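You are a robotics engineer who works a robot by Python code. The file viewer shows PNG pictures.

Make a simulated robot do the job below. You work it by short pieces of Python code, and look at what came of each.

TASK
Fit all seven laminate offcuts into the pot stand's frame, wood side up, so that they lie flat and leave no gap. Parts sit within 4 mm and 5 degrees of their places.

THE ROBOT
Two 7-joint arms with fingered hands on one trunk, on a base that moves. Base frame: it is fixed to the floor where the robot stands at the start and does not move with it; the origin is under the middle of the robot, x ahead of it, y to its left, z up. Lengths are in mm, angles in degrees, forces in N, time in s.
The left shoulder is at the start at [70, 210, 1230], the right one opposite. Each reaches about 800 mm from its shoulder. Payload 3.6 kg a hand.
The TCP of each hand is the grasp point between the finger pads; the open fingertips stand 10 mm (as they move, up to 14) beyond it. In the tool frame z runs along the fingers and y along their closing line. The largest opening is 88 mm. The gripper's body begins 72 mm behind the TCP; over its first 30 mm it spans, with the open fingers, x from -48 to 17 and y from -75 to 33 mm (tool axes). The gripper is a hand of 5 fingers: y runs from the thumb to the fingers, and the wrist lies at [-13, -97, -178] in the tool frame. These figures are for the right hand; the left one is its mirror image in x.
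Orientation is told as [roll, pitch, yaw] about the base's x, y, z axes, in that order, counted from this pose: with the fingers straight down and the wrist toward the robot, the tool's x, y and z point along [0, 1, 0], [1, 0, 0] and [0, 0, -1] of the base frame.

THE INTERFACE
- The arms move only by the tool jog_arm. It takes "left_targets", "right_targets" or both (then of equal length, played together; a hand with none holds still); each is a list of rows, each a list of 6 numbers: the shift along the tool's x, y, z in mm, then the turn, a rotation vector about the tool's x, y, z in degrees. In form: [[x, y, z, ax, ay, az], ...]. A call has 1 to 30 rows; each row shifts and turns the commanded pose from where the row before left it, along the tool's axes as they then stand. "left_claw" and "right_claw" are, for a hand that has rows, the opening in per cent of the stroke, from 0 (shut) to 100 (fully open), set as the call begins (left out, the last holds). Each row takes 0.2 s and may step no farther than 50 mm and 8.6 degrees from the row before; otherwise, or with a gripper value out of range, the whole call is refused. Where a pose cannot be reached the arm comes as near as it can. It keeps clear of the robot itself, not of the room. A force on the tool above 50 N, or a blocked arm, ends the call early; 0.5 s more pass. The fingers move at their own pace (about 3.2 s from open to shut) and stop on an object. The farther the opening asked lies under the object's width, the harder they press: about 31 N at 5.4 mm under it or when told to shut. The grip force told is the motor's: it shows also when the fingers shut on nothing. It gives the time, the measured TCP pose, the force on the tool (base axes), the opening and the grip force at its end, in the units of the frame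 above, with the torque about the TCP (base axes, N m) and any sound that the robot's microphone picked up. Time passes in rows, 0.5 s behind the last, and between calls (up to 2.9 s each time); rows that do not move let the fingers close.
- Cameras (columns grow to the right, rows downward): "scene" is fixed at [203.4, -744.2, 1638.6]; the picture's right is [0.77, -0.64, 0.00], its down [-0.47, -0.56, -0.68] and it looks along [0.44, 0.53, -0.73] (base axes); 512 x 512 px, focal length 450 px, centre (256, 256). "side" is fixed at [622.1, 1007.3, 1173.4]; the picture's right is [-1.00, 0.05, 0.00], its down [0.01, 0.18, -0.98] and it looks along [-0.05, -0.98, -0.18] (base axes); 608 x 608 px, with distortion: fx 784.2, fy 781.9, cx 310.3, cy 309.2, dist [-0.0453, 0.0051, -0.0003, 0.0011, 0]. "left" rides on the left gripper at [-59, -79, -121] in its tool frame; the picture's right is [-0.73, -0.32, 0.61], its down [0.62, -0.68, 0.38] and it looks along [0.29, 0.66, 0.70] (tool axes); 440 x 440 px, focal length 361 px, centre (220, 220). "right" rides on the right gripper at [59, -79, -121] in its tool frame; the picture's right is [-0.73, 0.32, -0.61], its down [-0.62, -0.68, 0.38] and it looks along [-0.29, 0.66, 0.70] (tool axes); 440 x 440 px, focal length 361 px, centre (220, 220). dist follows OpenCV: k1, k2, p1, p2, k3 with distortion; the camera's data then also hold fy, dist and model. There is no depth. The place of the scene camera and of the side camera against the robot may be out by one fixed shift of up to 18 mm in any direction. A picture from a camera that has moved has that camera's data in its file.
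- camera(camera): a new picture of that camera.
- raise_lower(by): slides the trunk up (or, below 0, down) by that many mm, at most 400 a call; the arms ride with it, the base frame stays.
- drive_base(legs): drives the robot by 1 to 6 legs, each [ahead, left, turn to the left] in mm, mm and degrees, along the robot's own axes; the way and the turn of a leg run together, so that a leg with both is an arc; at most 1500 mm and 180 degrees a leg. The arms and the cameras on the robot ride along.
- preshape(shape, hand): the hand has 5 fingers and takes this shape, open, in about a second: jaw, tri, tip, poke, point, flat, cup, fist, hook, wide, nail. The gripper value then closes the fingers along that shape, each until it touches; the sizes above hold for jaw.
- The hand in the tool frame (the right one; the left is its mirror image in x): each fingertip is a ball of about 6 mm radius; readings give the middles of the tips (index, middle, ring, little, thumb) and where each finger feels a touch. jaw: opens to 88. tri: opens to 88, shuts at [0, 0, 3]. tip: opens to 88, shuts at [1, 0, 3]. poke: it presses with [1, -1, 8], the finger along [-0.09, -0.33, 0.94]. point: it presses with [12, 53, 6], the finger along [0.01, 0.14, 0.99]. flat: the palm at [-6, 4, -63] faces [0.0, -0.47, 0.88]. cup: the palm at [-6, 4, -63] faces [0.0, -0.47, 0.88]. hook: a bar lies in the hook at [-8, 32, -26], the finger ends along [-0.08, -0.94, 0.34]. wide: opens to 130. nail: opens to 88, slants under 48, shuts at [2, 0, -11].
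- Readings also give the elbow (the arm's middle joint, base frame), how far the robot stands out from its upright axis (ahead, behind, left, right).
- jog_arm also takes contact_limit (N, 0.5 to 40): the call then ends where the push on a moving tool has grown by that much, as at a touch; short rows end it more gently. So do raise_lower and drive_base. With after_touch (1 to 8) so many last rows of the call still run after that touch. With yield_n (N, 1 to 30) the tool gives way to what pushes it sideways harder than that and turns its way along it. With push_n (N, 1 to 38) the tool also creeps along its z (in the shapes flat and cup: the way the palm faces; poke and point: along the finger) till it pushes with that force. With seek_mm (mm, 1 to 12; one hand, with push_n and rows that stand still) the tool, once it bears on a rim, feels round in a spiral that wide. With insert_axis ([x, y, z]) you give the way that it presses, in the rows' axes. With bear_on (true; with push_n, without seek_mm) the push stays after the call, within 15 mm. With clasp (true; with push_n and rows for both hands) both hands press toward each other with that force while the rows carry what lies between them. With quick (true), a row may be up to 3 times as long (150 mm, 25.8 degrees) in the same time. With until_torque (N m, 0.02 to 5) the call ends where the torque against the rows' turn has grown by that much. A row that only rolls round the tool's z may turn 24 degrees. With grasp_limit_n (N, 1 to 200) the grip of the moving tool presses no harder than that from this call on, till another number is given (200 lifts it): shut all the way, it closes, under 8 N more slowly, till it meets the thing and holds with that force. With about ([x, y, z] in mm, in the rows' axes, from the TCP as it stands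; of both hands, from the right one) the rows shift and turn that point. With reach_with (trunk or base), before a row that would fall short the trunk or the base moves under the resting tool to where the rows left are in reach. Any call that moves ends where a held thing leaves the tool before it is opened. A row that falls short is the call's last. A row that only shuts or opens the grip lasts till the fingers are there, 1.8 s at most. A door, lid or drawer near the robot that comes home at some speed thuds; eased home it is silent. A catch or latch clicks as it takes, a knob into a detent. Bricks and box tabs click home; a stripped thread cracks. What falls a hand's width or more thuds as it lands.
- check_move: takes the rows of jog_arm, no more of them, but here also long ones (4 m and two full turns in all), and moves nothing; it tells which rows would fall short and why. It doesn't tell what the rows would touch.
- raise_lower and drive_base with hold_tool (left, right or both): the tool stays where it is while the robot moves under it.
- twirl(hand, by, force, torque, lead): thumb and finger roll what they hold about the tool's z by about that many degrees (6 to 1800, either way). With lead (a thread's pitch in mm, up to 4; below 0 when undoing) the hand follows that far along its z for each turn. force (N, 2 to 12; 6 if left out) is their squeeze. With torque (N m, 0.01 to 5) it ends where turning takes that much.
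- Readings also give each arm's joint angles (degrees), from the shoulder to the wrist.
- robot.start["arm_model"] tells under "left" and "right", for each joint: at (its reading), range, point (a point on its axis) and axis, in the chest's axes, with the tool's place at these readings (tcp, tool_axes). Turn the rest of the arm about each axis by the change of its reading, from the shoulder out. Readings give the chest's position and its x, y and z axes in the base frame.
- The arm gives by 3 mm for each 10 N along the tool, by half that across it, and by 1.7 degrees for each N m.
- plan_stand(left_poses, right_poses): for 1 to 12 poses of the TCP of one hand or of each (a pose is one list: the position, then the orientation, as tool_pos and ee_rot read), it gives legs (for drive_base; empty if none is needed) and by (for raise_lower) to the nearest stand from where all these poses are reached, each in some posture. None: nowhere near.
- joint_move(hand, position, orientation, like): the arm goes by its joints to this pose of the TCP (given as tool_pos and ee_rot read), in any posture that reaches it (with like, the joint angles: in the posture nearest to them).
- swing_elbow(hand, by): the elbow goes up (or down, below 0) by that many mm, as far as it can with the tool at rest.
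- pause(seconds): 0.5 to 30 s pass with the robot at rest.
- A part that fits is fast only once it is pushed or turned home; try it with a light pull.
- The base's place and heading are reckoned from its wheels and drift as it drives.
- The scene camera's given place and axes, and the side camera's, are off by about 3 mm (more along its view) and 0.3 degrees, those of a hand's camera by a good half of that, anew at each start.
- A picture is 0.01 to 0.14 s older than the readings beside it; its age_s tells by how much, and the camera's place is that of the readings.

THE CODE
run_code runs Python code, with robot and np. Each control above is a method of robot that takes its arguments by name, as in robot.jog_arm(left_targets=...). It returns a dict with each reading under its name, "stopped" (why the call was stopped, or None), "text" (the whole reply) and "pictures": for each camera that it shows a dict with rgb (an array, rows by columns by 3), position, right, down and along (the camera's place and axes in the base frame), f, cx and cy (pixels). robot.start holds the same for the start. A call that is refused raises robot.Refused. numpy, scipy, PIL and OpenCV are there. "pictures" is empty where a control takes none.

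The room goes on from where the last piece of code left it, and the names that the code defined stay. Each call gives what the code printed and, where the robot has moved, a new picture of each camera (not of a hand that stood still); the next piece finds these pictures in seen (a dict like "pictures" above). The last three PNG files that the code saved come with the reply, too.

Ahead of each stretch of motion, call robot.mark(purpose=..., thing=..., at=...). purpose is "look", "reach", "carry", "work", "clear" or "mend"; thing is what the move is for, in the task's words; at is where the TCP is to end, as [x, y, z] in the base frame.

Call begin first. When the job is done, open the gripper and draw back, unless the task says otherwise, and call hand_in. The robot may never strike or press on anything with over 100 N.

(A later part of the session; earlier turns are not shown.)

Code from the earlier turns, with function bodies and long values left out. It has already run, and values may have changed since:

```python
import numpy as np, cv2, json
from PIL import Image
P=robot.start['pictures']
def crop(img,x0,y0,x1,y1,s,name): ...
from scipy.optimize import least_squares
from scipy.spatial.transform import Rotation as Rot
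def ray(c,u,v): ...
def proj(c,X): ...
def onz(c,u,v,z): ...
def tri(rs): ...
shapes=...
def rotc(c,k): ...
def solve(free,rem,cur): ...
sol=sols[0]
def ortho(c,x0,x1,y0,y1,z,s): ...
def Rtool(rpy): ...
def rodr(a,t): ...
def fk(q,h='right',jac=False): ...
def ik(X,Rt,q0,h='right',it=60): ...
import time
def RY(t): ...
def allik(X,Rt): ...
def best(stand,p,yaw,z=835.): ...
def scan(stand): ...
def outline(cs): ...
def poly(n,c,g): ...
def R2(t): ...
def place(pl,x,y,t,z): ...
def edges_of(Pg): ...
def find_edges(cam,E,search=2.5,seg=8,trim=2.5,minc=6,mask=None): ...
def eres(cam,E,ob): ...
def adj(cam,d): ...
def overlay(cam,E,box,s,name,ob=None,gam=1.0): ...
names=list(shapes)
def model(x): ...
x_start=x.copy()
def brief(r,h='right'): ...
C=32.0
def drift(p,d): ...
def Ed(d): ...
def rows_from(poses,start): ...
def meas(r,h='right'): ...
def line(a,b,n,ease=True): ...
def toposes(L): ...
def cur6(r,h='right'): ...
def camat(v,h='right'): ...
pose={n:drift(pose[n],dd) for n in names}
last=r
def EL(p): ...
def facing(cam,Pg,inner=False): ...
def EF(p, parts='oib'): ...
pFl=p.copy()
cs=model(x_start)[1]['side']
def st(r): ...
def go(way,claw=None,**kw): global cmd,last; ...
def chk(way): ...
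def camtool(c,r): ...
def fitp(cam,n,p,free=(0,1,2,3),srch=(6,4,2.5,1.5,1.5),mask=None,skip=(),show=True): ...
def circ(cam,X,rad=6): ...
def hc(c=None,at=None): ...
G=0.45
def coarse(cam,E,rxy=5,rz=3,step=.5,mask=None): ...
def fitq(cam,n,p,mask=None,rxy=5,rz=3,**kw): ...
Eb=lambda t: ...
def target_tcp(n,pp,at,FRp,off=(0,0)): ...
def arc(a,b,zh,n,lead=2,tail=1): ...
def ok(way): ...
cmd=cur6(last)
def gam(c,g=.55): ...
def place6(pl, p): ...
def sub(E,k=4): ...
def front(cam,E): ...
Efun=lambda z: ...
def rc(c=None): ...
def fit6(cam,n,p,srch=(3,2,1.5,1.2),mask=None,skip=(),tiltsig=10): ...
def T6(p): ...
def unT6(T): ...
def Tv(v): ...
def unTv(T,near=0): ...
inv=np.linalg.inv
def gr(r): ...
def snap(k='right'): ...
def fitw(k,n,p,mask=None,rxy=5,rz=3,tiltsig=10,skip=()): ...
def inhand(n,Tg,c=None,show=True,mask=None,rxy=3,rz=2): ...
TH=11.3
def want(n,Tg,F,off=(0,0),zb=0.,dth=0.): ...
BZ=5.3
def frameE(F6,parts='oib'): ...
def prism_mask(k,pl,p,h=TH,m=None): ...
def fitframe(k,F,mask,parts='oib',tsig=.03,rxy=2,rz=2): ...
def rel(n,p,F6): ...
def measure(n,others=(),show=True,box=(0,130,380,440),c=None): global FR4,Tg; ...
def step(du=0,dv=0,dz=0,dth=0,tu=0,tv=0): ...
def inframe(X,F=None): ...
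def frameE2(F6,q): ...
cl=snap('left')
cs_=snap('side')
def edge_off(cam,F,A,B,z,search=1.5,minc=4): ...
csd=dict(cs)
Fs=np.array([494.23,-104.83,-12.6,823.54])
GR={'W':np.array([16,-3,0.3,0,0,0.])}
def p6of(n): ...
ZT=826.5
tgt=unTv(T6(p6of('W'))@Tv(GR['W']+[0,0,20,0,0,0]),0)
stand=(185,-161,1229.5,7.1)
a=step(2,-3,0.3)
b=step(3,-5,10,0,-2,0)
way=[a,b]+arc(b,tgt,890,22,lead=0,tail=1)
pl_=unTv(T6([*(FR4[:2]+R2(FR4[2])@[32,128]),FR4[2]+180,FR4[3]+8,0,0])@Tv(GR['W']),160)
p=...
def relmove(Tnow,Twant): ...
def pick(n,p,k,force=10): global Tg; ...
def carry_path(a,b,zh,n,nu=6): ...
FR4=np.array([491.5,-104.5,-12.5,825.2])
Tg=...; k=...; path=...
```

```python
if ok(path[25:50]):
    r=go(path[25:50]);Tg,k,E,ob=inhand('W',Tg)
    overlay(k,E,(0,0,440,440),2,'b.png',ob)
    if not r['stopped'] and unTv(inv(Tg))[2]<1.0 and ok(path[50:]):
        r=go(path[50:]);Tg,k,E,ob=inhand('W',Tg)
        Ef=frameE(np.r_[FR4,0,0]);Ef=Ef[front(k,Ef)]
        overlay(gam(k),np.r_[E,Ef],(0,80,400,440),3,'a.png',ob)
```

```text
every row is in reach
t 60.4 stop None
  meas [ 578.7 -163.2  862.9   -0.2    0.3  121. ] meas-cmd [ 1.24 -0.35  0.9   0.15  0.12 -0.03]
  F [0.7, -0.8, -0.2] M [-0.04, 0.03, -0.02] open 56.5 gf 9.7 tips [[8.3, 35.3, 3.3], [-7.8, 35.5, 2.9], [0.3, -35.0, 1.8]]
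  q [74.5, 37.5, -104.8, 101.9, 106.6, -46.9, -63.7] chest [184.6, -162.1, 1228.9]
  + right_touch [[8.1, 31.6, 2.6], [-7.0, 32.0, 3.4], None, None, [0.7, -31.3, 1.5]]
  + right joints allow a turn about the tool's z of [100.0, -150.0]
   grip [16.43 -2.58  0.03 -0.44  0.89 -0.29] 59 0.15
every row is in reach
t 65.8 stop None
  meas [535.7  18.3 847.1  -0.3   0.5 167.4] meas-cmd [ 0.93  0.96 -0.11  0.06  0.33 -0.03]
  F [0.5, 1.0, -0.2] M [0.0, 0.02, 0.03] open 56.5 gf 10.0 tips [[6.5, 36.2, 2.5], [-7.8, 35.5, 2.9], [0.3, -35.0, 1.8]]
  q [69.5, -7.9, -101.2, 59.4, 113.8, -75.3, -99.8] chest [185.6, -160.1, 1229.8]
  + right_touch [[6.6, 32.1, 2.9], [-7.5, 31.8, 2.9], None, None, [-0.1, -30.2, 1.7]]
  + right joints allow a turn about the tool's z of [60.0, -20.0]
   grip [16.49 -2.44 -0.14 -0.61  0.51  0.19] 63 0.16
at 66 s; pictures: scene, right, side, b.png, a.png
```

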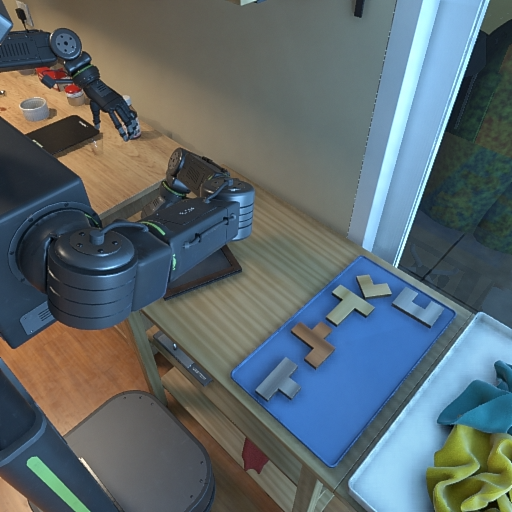

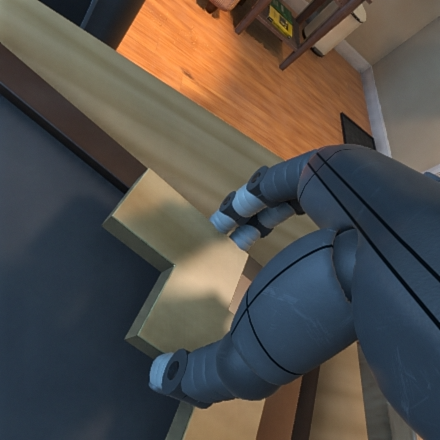

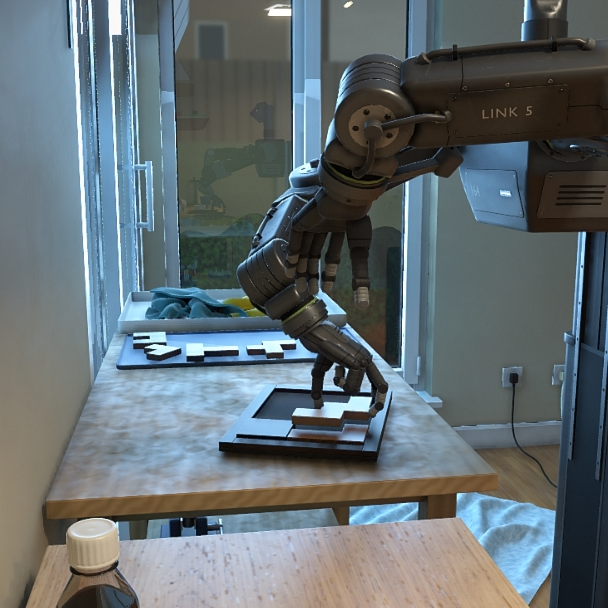

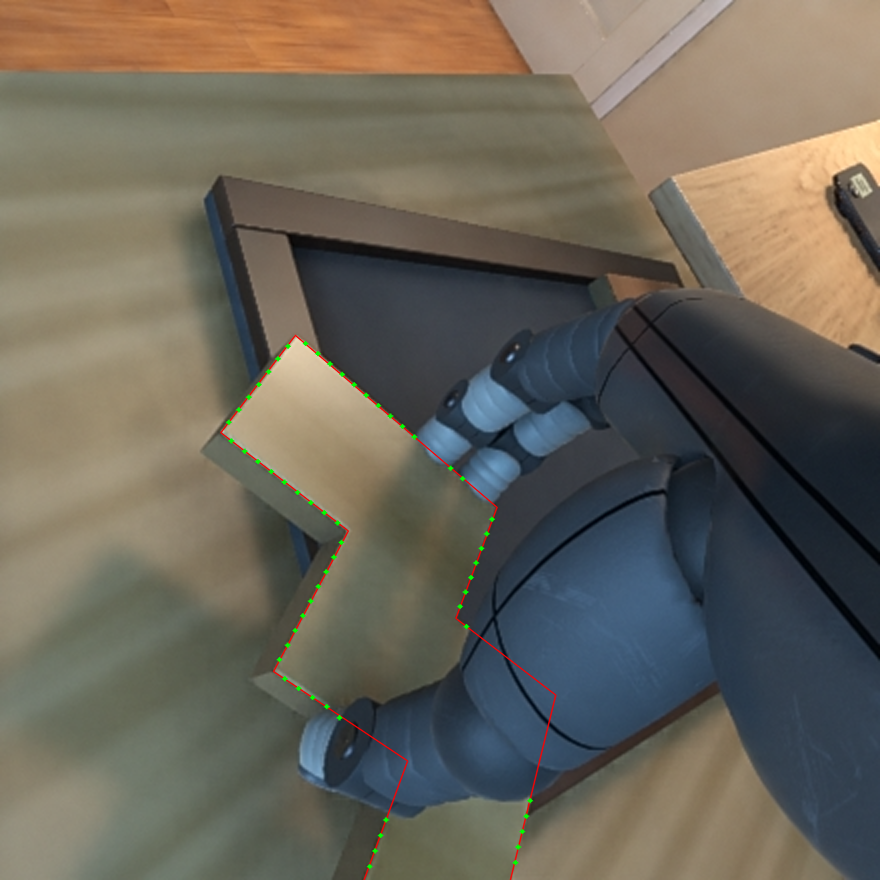

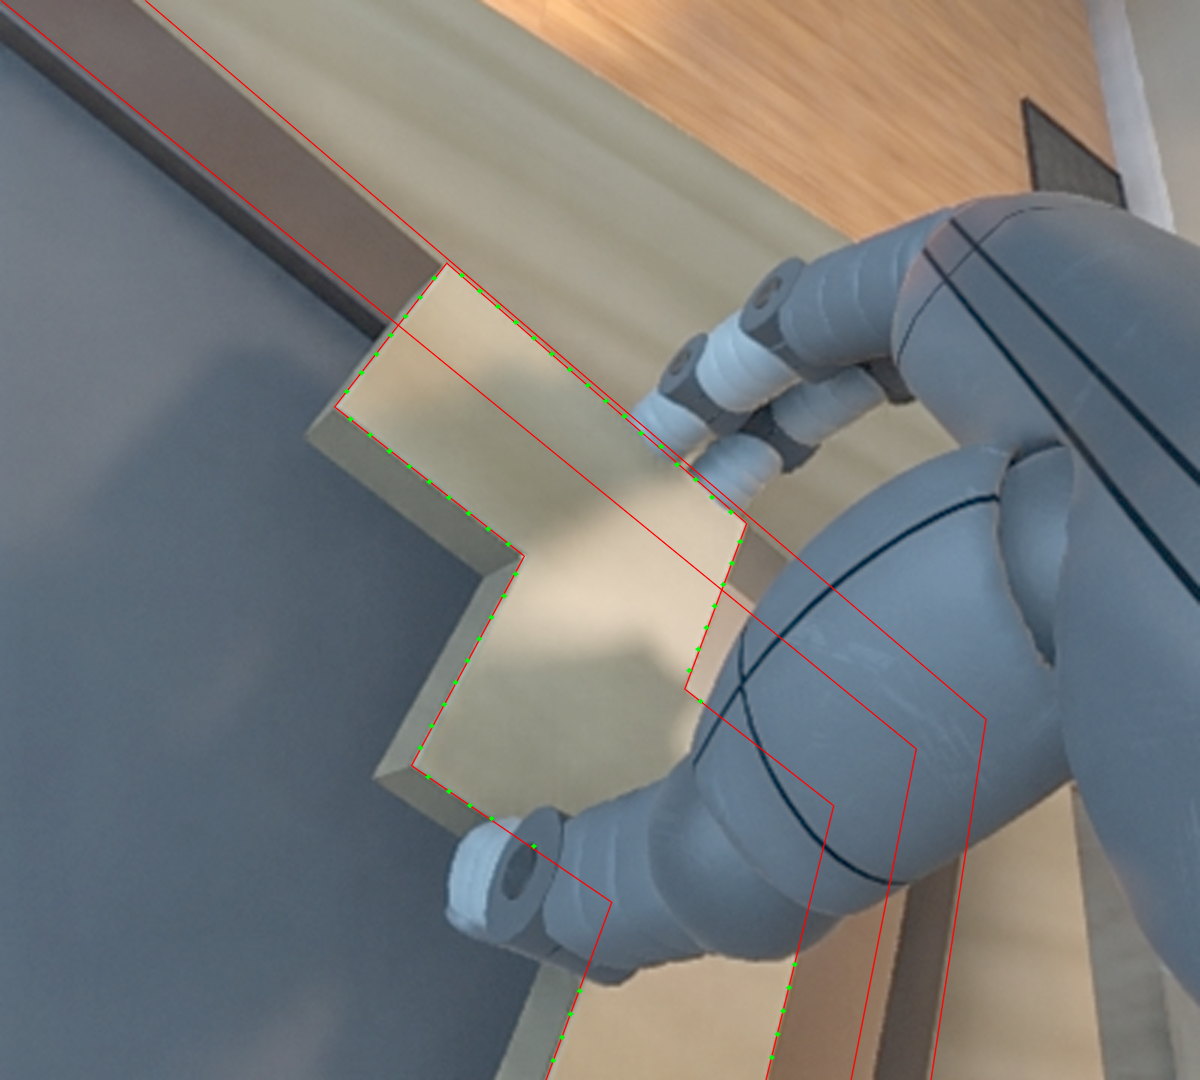

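```python
from matplotlib.path import Path as MPath
```

```text
Traceback (most recent call last):
  File "code41", line 2, in <module>
    from matplotlib.path import Path as MPath
ModuleNotFoundError: No module named 'matplotlib'
at 66 s; pictures: none, as the robot has not moved
```

```python
PZ=5.4   # flat piece's top over the rim top
def camF(c,F):
    R=rodr([0,0,1],np.radians(F[2])).T;k=dict(c);k['position']=R@(c['position']-[F[0],F[1],F[3]])
    for a in('right','down','along'):k[a]=R@c[a]
    return k
def adj2(c,d,piv):
    R=Rot.from_rotvec(np.radians(d[3:6])).as_matrix();k=dict(c);k['position']=piv+R@(c['position']-piv)+d[:3]
    for a in('right','down','along'):k[a]=R@c[a]
    return k
def home(n): k,an,_=sol[n];return np.array([an[0]*C,an[1]*C,90.*k,PZ,0,0])
def capsules(T,r):
    ft=np.array(r['right_fingertips']);out=[]
    for i in(0,1):
        t=ft[i];a=t+[0,9,-16];b=np.array([t[0],t[1]*.6+26,-48]);out+=[(t,a,8),(a,b,10),(b,np.array([t[0],12,-92]),12)]
    t=ft[4];a=t+[0,-2,-22];out+=[(t,a,9),(a,np.array([0,-25,-62]),13),(np.array([0,-25,-62]),np.array([-3,-35,-100]),22)]
    out+=[(ft[2],np.array([-24,25,-55]),11),(ft[3],np.array([-38,18,-60]),11),(np.array([-30,22,-55]),np.array([-30,10,-92]),18),(np.array([-13,-5,-98]),np.array([-13,-70,-140]),40),(np.array([-13,-70,-140]),np.array([-13,-97,-178]),52)]
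    return [(T[:3,:3]@a+T[:3,3],T[:3,:3]@b+T[:3,3],rr) for a,b,rr in out]
def hidden(cam,X,prisms,caps):
    o=cam['position'];h=np.zeros(len(X),bool)
    for Pg,zb,zt,own in prisms:
        cnt=Pg[:,:2].astype(np.float32)
        for i,x in enumerate(X):
            if h[i] or own[i] or zt<x[2]+1.5: continue
            for z in np.linspace(max(zb,x[2]+1.5),zt,4):
                q=x+(o-x)*(z-x[2])/(o[2]-x[2])
                if cv2.pointPolygonTest(cnt,(float(q[0]),float(q[1])),True)>-1.0:h[i]=True;break
    D=X-o;D/=np.linalg.norm(D,axis=1)[:,None]
    for a,b,rr in caps:
        for t in np.linspace(0,1,6):
            c=a+(b-a)*t-o;h|=(np.linalg.norm(np.cross(D,c),axis=1)<rr)&(D@c>0)
    return h
def pts_on(cam,E,ob):
    out=[]
    for o in ob:
        A,B=E[int(o[0])];p0,d=ray(cam,o[1],o[2]);t=np.linalg.lstsq(np.c_[B-A,-d],p0-A,rcond=None)[0][0];out.append(A+t*(B-A))
    return np.array(out).reshape(-1,3)
placed={'L':home('L')+[-.45,.45,0,0,0,0]}
def relhome(n,q):
    h=home(n);cen=np.mean(shapes[n],0)*C;Q=place6(cen[None],q)[0]
    return np.r_[Q[:2]-h[:2]-R2(h[2])@cen,q[2]-h[2],Q[2]-PZ,q[4:6]]
def multi(n,q0=None,cams=('right','left','side'),show=True,flat=False,pcs=None,cs0=None):
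    """pose of piece n in frame coords from several cameras"""
    global Tg,MM
    raw=cs0 or {c:snap(c) for c in set(cams)|{'right'}};k=rc(raw['right']);TF=inv(T6(np.r_[FR4,0,0]));Tt=TF@Tv(k['v6'])
    if q0 is None:
        Tg=inhand(n,Tg,raw['right'])[0];q0=unT6(Tt@Tg);q0[2]=(q0[2]-home(n)[2]+180)%360-180+home(n)[2]
    K={}
    if 'right' in cams:K['right']=gam(camF(k,FR4),.7)
    if 'left' in cams:K['left']=gam(camF(raw['left'],pFl[:4]),.8)
    if 'side' in cams:c=dict(cs);c['rgb']=raw['side']['rgb'];K['side']=camF(c,Fs)
    oth=[m for m in placed if m!=n];piv=np.r_[q0[:2],q0[3]];Z6=np.zeros(6)
    Efr=frameE(Z6);caps=capsules(Tt,last)
    def geo(z):
        Es=[edges_of(place6(poly(n,C,G),z[:6]))]+[edges_of(place(poly(m,C,G),*z[6+3*i:9+3*i],PZ)) for i,m in enumerate(oth)]+[Efr]
        return np.concatenate(Es),np.concatenate([np.full(len(e),i) for i,e in enumerate(Es)])
    o0=6+3*len(oth);z=np.r_[q0,np.concatenate([placed[m][:3] for m in oth]+[np.zeros(0)]),np.zeros(6*len(K))];zp=z.copy()
    sg=np.r_[5,5,3,(.1 if flat else 5),[.05 if flat else 2]*2,[.5,.5,.4]*len(oth),np.concatenate([{'right':[2,2,2,.2,.2,.2],'left':[2,2,2,.2,.2,.2],'side':[1,1,.3,.1,.1,.2]}[c] for c in K])]
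    if flat:zp[3:6]=[PZ,0,0]
    cam=lambda z,i,c:adj2(K[c],z[o0+6*i:o0+6*i+6],piv)
    def observe(z,i,c,s,which=None):
        E,own=geo(z);cc=cam(z,i,c);use=front(cc,E)
        fo=np.repeat(facing(cc,place6(poly('R',C,-18),Z6)),4);j=np.where(own==len(oth)+1)[0]
        if c!='side':use[j[:16]]&=~((fo>0)&(fo<.3))
        if which is not None:use&=which(own)
        ids=np.where(use)[0];ob=find_edges(cc,E[ids],s,minc=3.5,trim=2);ob[:,0]=ids[ob[:,0].astype(int)]
        if not len(ob):return ob
        X=pts_on(cc,E,ob);ow=own[ob[:,0].astype(int)]
        pr=[(E[own==t,0],E[own==t,0,2].mean()-TH,E[own==t,0,2].mean(),ow==t) for t in range(len(oth)+1)]+[(Efr[-4:,0],-6,BZ,ob[:,0]>=len(E)-4)]
        h=hidden(cc,X,pr,caps)
        # seams between flush tops are lines, not steps: leave them out
        for Pg,zb,zt,o_ in pr:
            cnt=Pg[:,:2].astype(np.float32)
            h|=np.array([(not o_[t]) and abs(zt-x[2])<2 and cv2.pointPolygonTest(cnt,(float(x[0]),float(x[1])),True)>-3 for t,x in enumerate(X)])
        return ob[~h]
    wt_={'right':.3,'left':.3,'side':.4}
    def solve_(z,OB):
        def f(z):
            E,_=geo(z);e=np.concatenate([eres(cam(z,i,c),E,OB[c])/wt_[c] for i,c in enumerate(K)])
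            return np.r_[e/(1+e*e)**.35,(z-zp)/sg]
        r=least_squares(f,z);return r.x,np.sqrt(np.diag(inv(r.jac.T@r.jac)))[:6]
    for s in(3,2,1.4,1):
        OB={c:observe(z,i,c,{'right':1.5*s,'left':max(1.1,.9*s),'side':max(1.1,.7*s)}[c]) for i,c in enumerate(K)}
        if 'right' in K and s>1.5:OB['right']=np.r_[observe(z,0,'right',1.5,lambda o:o==0),observe(z,0,'right',1.6*s,lambda o:o>0)]
        z,sd=solve_(z,OB)
    E,own=geo(z);e=relhome(n,z[:6])
    print('   ',{c:(int((own[OB[c][:,0].astype(int)]==0).sum()),len(OB[c]),float(np.median(np.abs(eres(cam(z,i,c),E,OB[c]))).round(2))) for i,c in enumerate(K)},'right adj',z[o0:o0+3])
    print('   REL',n,'du,dv,dth,height over home,tilts',e,'sd',sd[:4])
    print('   ',{m:relhome(m,np.r_[z[6+3*i:9+3*i],PZ,0,0])[:3].round(2).tolist() for i,m in enumerate(oth)})
    MM={'z':z,'cams':{c:cam(z,i,c) for i,c in enumerate(K)},'raw':raw,'oth':oth,'Tt':Tt}
    if show:
        for i,c in enumerate(K):
            if show is not True and c not in show: continue
            cc=cam(z,i,c);box,s,nm={'right':((0,60,400,440),2.5,'a.png'),'left':((222,15,422,260),4,'b.png'),'side':((210,370,400,470),5,'c.png')}[c]
            overlay(cc,E[front(cc,E)],box,s,nm,OB[c])
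    return e
t0=time.time();e=multi('W');print(time.time()-t0)
```

```text
grip [16.5  -2.45 -0.14 -0.62  0.5   0.19] 64 0.16
    {'right': (45, 93, 0.06), 'left': (19, 123, 0.14), 'side': (17, 115, 0.13)} right adj [-0.72  0.07  1.32]
   REL W du,dv,dth,height over home,tilts [ 0.47 -1.5  -0.23 16.39 -0.38 -0.11] sd [0.16 0.14 0.12 0.16]
    {'L': [-1.03, 0.97, -0.09]}
4.3057050704956055
at 66 s; pictures: a.png, b.png, c.png
```

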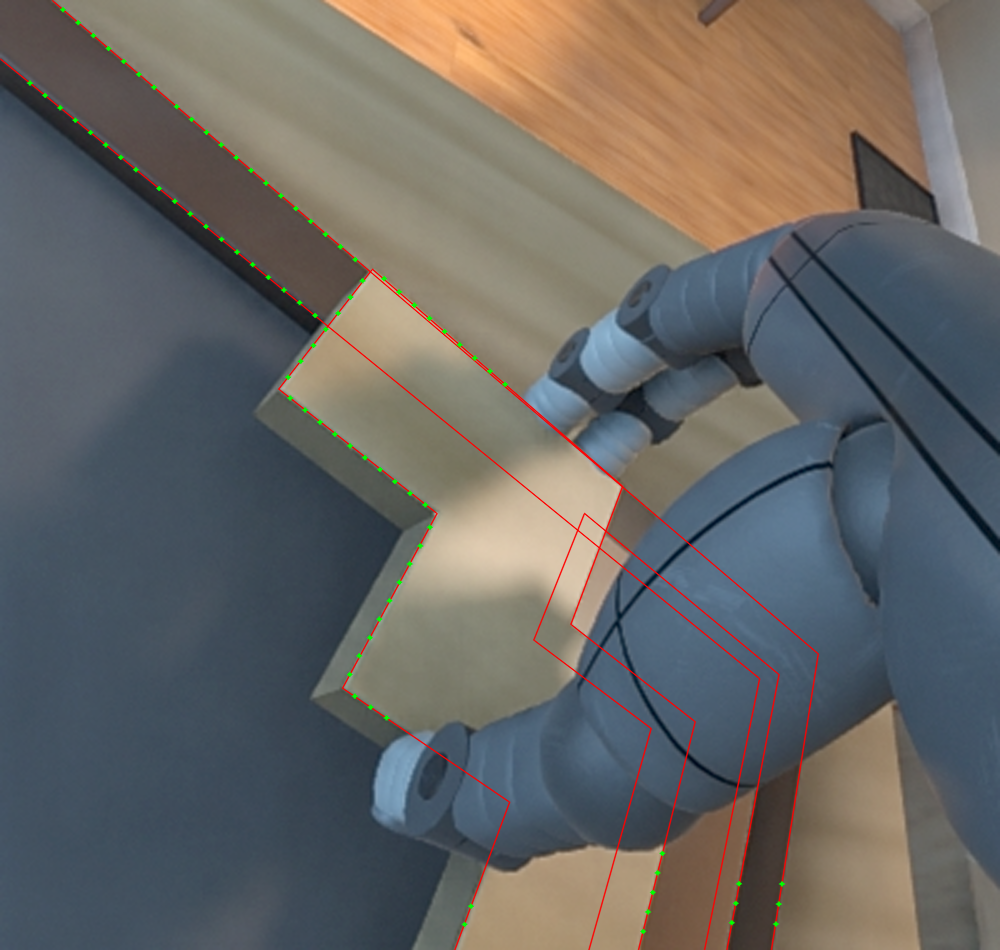

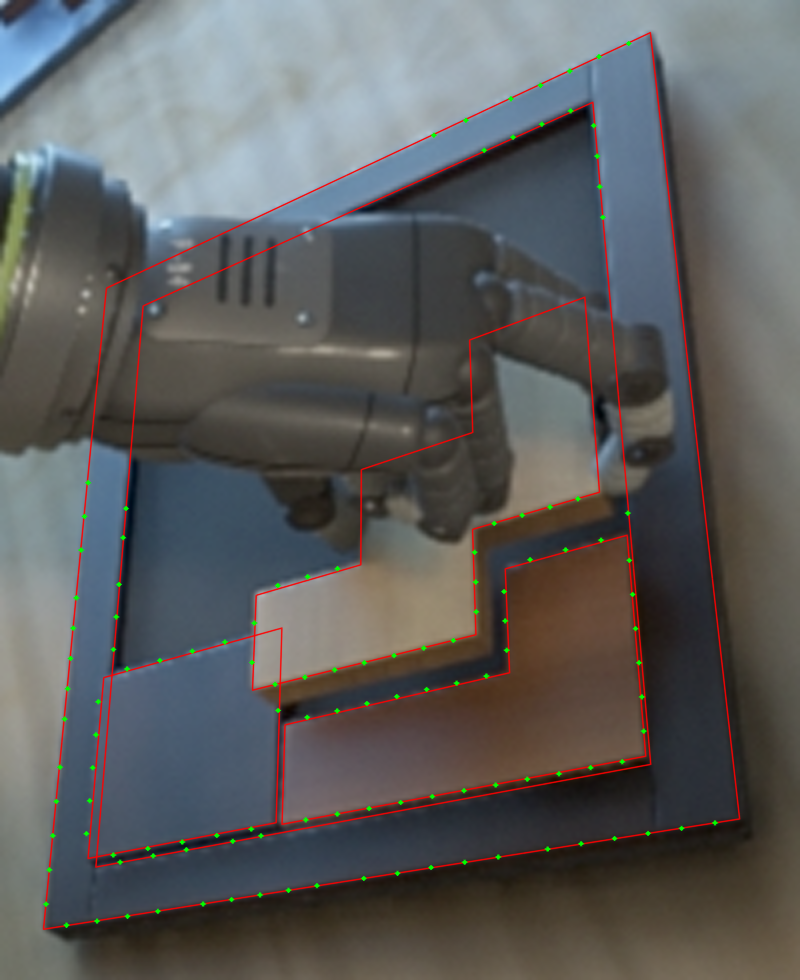

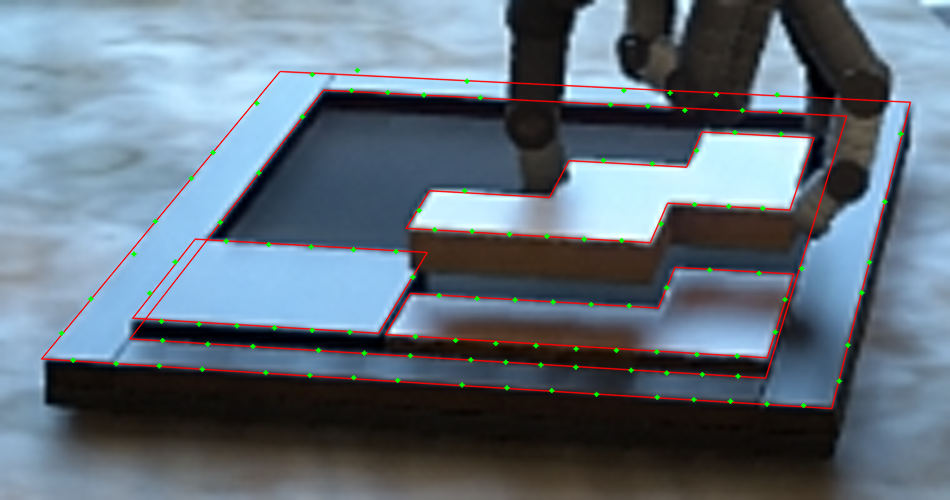

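```python
INN=.45;placed['L']=home('L')+[-.9,.9,0,0,0,0]
def toward(e,du,dv,h,dth=0,level=True): return step(du-e[0],dv-e[1],h-e[3],dth-e[2],-e[4]*level,-e[5]*level)
way=[toward(e,0,-1.5,h) for h in(14.8,12.8,10.8,8.6,6.2,3.9)]
r=go(way,contact_limit=4);e=multi('W',show=('left',))
```

```text
t 67.4 stop None
  meas [535.1  18.  834.3  -0.5   0.1 167.8] meas-cmd [ 0.8   0.56 -0.41  0.24  0.04  0.14]
  F [0.1, -0.1, 0.6] M [0.0, 0.05, 0.0] open 56.9 gf 9.6 tips [[6.5, 36.2, 2.5], [-7.8, 35.5, 2.9], [0.3, -35.0, 1.8]]
  q [67.8, -8.7, -101.3, 56.7, 113.5, -75.6, -102.2] chest [185.6, -160.1, 1229.9]
  + right_touch [[7.0, 31.5, 2.0], [-6.9, 33.0, 4.5], None, None, [-0.6, -30.5, 1.6]]
  + right joints allow a turn about the tool's z of [60.0, -20.0]
   grip [16.54 -2.45 -0.23 -0.5   0.6   0.21] 63 0.13
    {'right': (46, 106, 0.07), 'left': (19, 121, 0.13), 'side': (17, 106, 0.11)} right adj [-1.09  0.81 -0.33]
   REL W du,dv,dth,height over home,tilts [-0.15 -1.32  0.19  4.22 -0.08  0.29] sd [0.15 0.14 0.13 0.15]
    {'L': [-1.1, 1.05, -0.1]}
at 67 s; pictures: scene, right, side, b.png
```

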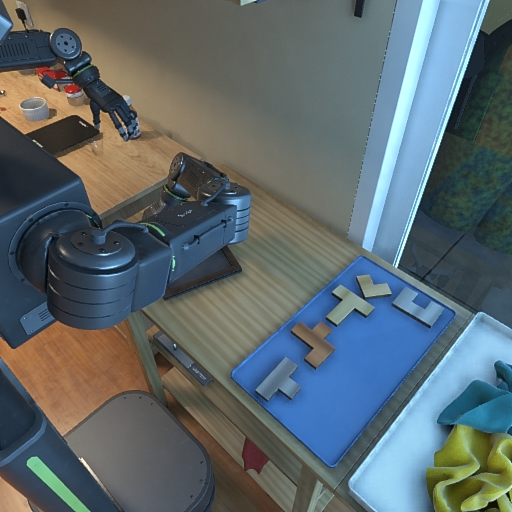

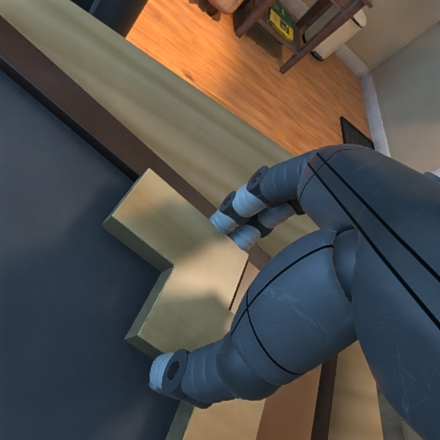

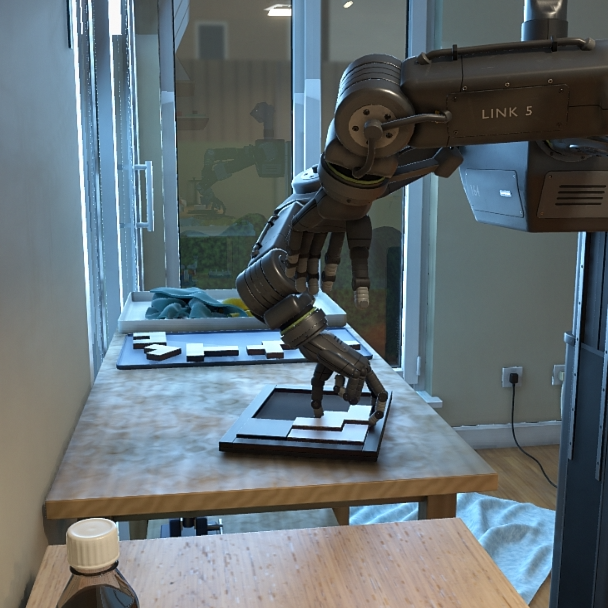

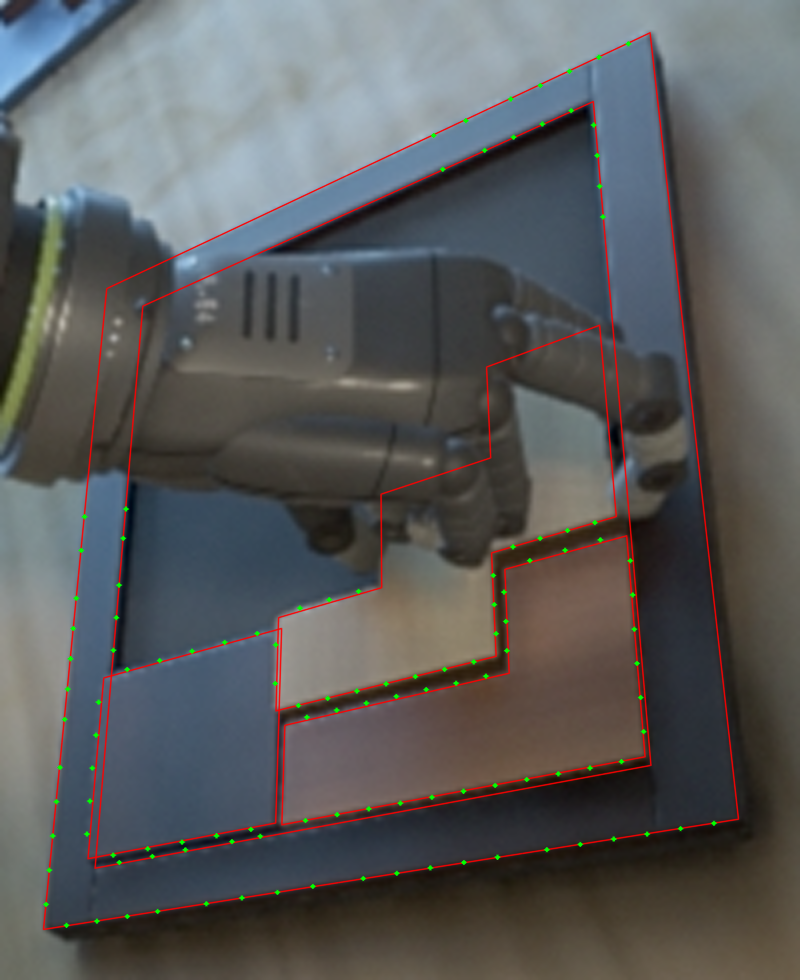

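```python
r=go([toward(e,-.5,.5,4.55,level=False),toward(e,-.8,2.1,4.55,level=False)])
e=multi('W',show=False)
robot.mark(purpose='clear',thing='W-shaped laminate offcut',at=cmd[:3].tolist())
r=go([cmd],claw=78)
e=multi('W',q0=home('W')+[-.6,1.5,0,0,0,0],show=('left','side'))
```

```text
t 68.2 stop None
  meas [536.5  21.1 835.3  -0.9   0.1 167.2] meas-cmd [ 2.09  0.19  0.25 -0.16  0.04 -0.27]
  F [0.2, -2.4, 1.6] M [-0.02, 0.09, -0.03] open 58.3 gf 9.7 tips [[9.1, 34.7, 4.4], [-7.8, 35.5, 2.9], [0.3, -35.0, 1.8]]
  q [67.7, -9.0, -101.0, 56.2, 113.3, -75.3, -102.0] chest [185.4, -160.5, 1229.8]
  + right_touch [[8.4, 33.1, 5.0], [-6.5, 31.4, 2.5], None, None, [0.3, -30.5, 2.4]]
  + right joints allow a turn about the tool's z of [60.0, -20.0]
   grip [16.56 -2.67  0.04  0.61 -0.01 -0.51] 61 0.16
    {'right': (44, 103, 0.06), 'left': (19, 120, 0.14), 'side': (18, 107, 0.12)} right adj [-1.27  0.67 -1.08]
   REL W du,dv,dth,height over home,tilts [-0.11  1.43  0.3   4.39  1.44 -0.27] sd [0.15 0.14 0.13 0.14]
    {'L': [-0.94, 0.87, 0.02]}
t 69.4 stop None
  meas [535.7  20.7 834.1  -1.    0.1 167.2] meas-cmd [ 1.29 -0.21 -0.95 -0.26  0.04 -0.27]
  F [0.8, -0.3, 1.3] M [0.03, 0.07, -0.02] open 68.9 gf 0.0 tips [[8.5, 40.7, 3.7], [-6.6, 41.4, 3.4], [0.6, -40.7, 1.7]]
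  q [67.6, -9.0, -101.0, 56.2, 113.3, -75.2, -102.0] chest [185.6, -160.2, 1229.8]
  + right_mean force [0.61, -1.0, 1.84]
  + right_touch [None, [-7.4, 43.9, 10.4], None, None, None]
  + right joints allow a turn about the tool's z of [60.0, -20.0]
    {'right': (45, 104, 0.06), 'left': (6, 97, 0.11), 'side': (7, 84, 0.1)} right adj [ 0.12 -0.61 -0.23]
   REL W du,dv,dth,height over home,tilts [ 0.05  0.77 -0.29 -0.22  0.36  0.1 ] sd [0.13 0.31 0.17 0.21]
    {'L': [-0.89, 1.15, -0.06]}
at 69 s; pictures: scene, right, side, b.png, c.png
```

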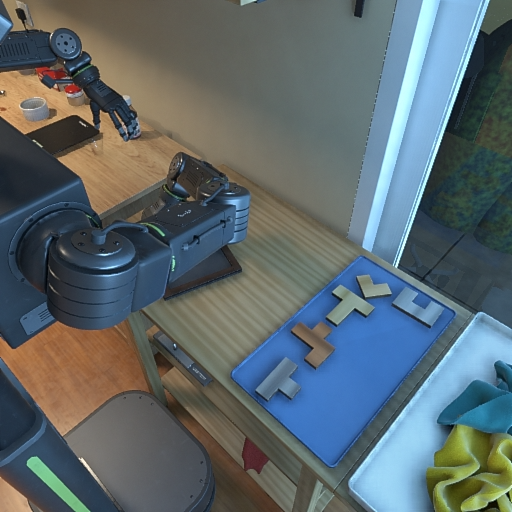

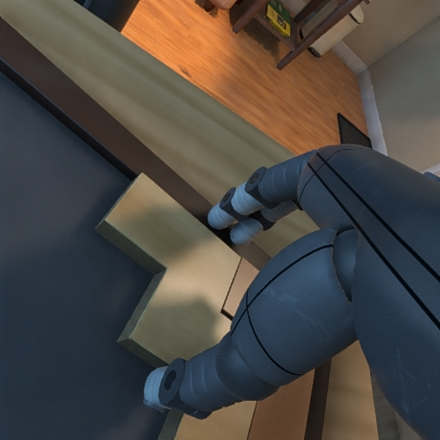

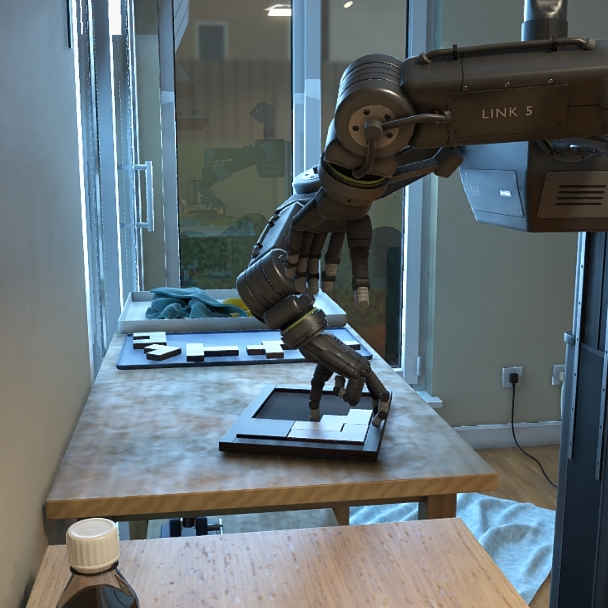

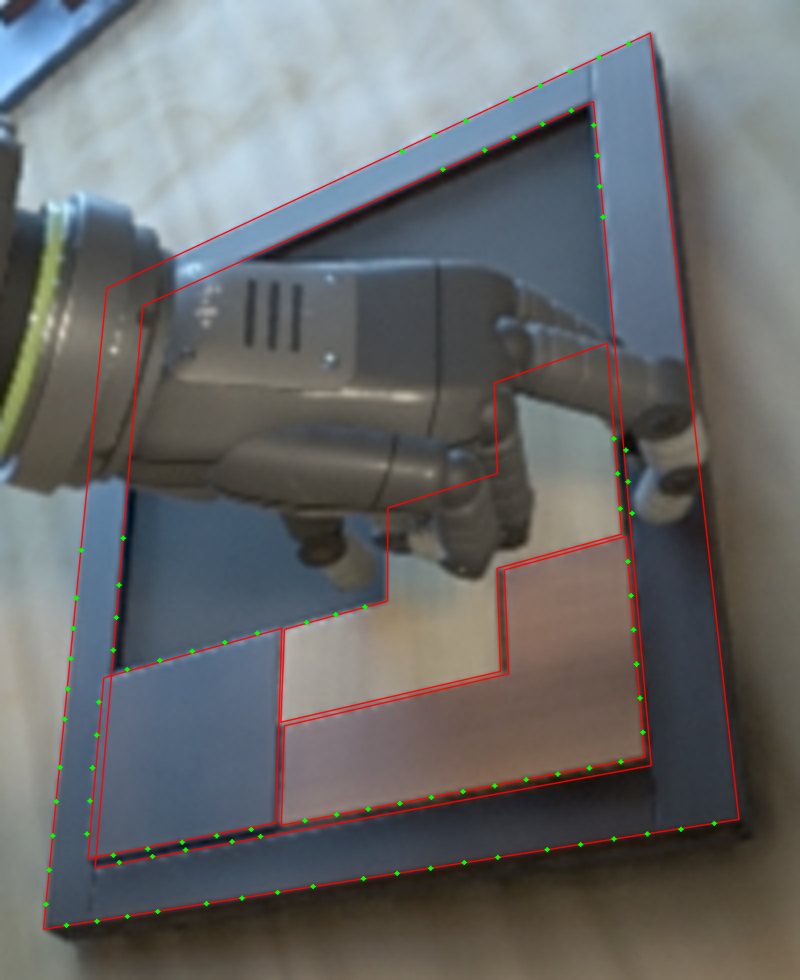

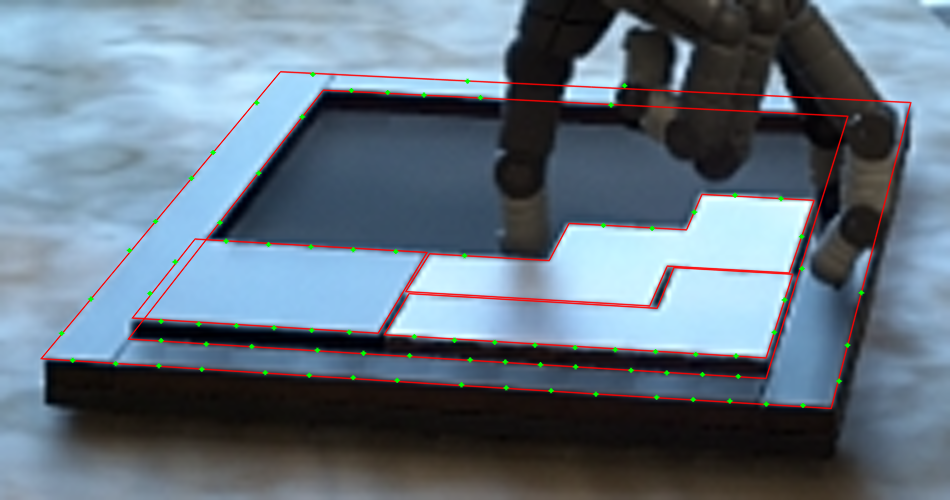

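```python
def keep(n):
    placed[n]=np.r_[MM['z'][:3],PZ,0,0]
    for i,m in enumerate(MM['oth']):placed[m]=np.r_[MM['z'][6+3*i:9+3*i],PZ,0,0]
keep('W')
NAME={'T4':'short T-shaped laminate offcut','T5':'long T-shaped laminate offcut','V':'small corner-shaped laminate offcut','U':'U-shaped laminate offcut','F':'F-shaped laminate offcut'}
def reach(n,claw,rows,zh=885):
    global p,k
    tgt=unTv(T6(p6of(n))@Tv(GR[n]+[0,0,20,0,0,0]),0);print(tgt)
    way=arc(cmd,tgt,zh,rows,lead=2,tail=1)
    if not ok(way): return False
    robot.mark(purpose='reach',thing=NAME[n],at=(tgt[:3]-[0,0,20]).tolist())
    r=go(way,claw=claw)
    k=rc();p,E,ob=fitw(k,n,p6of(n),tiltsig=.3);print(p,p6of(n),k['v6']-cmd,'\ngrip',unTv(inv(T6(p))@Tv(k['v6'])),len(ob))
    overlay(k,E,(0,100,400,440),2.5,'a.png',ob);return True
GR['T4']=np.array([1.2,-32.5,0.7,0,0,0.])
# the fingers stand 5 mm off the W: rise first, then narrow them on the way
robot.mark(purpose='clear',thing='W-shaped laminate offcut',at=(cmd[:3]+[0,0,10]).tolist())
r=go([step(0,0,4),step(0,0,10)])
reach('T4',50,27)
```

```text
t 70.5 stop None
  meas [537.2  20.8 844.9  -0.9   0.2 167.2] meas-cmd [ 2.79 -0.11 -0.15 -0.16  0.14 -0.27]
  F [-0.1, -0.1, 0.8] M [-0.02, 0.05, -0.02] open 67.2 gf 0.1 tips [[7.4, 39.9, 2.9], [-7.2, 41.3, 2.8], [0.0, -41.2, 2.4]]
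  q [68.7, -8.3, -100.4, 58.1, 113.3, -75.6, -100.7] chest [185.6, -160.2, 1229.8]
  + right joints allow a turn about the tool's z of [60.0, -20.0]
[ 521.06 -471.73  847.2     0.      0.      9.6 ]
every row is in reach
t 77.4 stop None
  meas [ 522.4 -471.4  846.5   -0.3    0.     9.6] meas-cmd [ 1.34  0.33 -0.7  -0.3   0.   -0.  ]
  F [0.2, 0.2, 0.1] M [-0.01, 0.04, 0.0] open 44.1 gf 0.1 tips [[7.5, 28.0, 3.2], [-7.0, 28.1, 3.1], [-0.3, -29.2, 2.5]]
  q [51.6, 96.7, -107.7, 134.0, -5.1, -36.3, 89.7] chest [184.3, -164.2, 1229.9]
  + right joints allow a turn about the tool's z of [40.0, -20.0]
[ 514.64 -439.93    9.56  827.7    -0.01    0.08] [ 514.46 -439.88    9.6   826.5     0.      0.  ] [ 0.48  1.76  0.87 -0.2   0.02  0.04] 
grip [  1.79 -30.76  20.37  -0.21  -0.05   0.09] 77
at 77 s; pictures: scene, right, side, a.png
```

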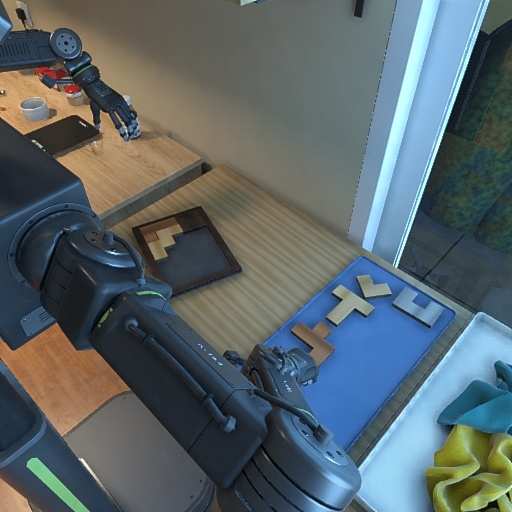

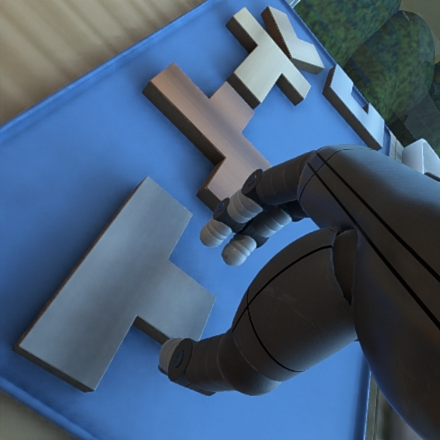

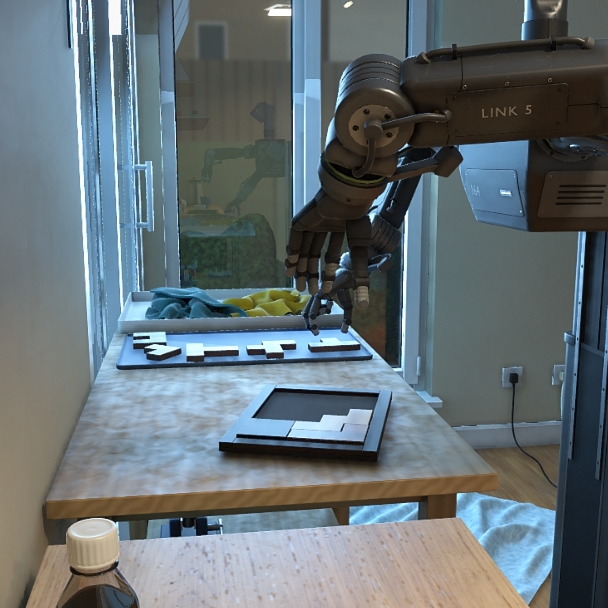

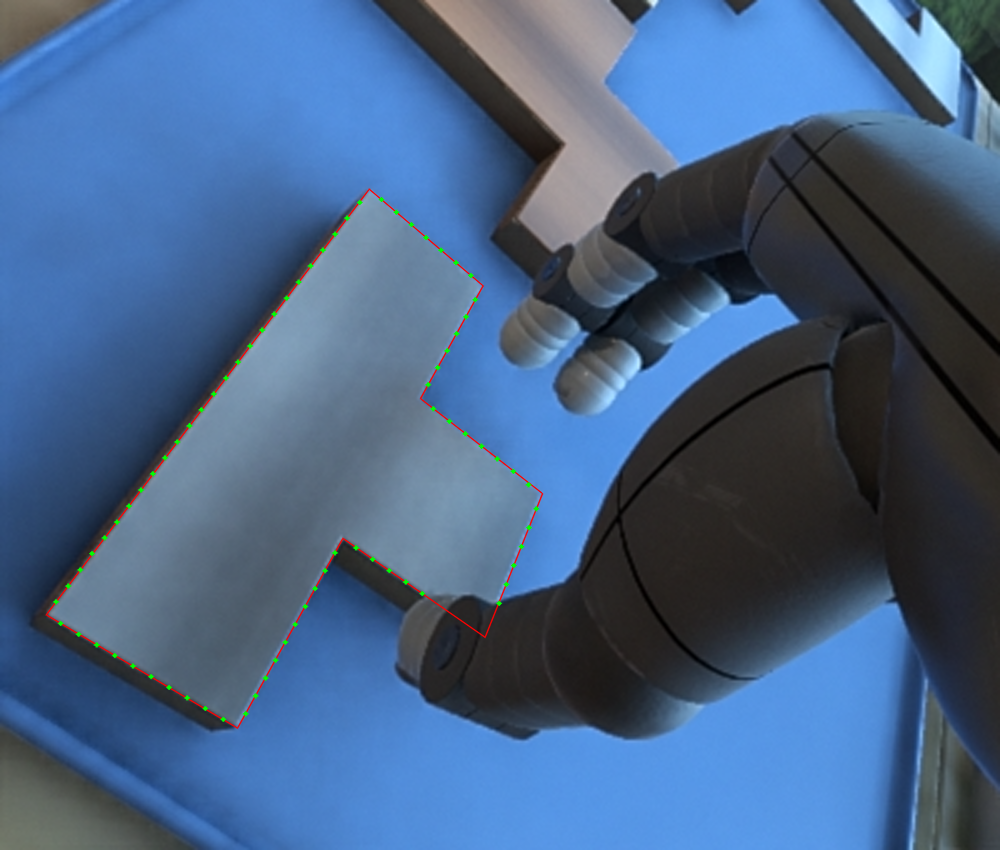

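```python
def topview(cam,n,p,s=4,pad=6):
    pl=poly(n,C,0);x0,y0=pl.min(0)-pad;x1,y1=pl.max(0)+pad
    X,Y=np.meshgrid(np.arange(x0,x1,1/s),np.arange(y1,y0,-1/s))
    uv=proj(cam,place6(np.c_[X.ravel(),Y.ravel()],p)).reshape(*X.shape,2).astype(np.float32)-.5
    im=cv2.remap(cam['rgb'],uv[...,0],uv[...,1],cv2.INTER_CUBIC).astype(float)
    m=np.zeros(X.shape,np.uint8);cv2.fillPoly(m,[np.c_[(poly(n,C,2)[:,0]-x0)*s,(y1-poly(n,C,2)[:,1])*s].astype(np.int32)],1)
    mu=im[m>0].mean(0);im=np.clip(mu+(im-mu)*3.5,0,255);o=np.zeros((440,440,3));o[:im.shape[0],:im.shape[1]]=im;return o
c0_=model(x_start)[1]['right']
ims=[topview(c0_,n,np.r_[x_start[3*i:3*i+3],x_start[23],0,0]) for i,n in enumerate(names) if n in('T4','F','T5','U','L')]+[topview(k,'T4',p)]
Image.fromarray(np.vstack([np.hstack(ims[:3]),np.hstack(ims[3:])]).astype(np.uint8)).save('a.png')
crop(gam(k)['rgb'],5,290,175,400,7,'b.png')
crop(gam(k)['rgb'],130,0,400,215,4,'c.png')
```

```text
at 77 s; pictures: a.png, b.png, c.png
```

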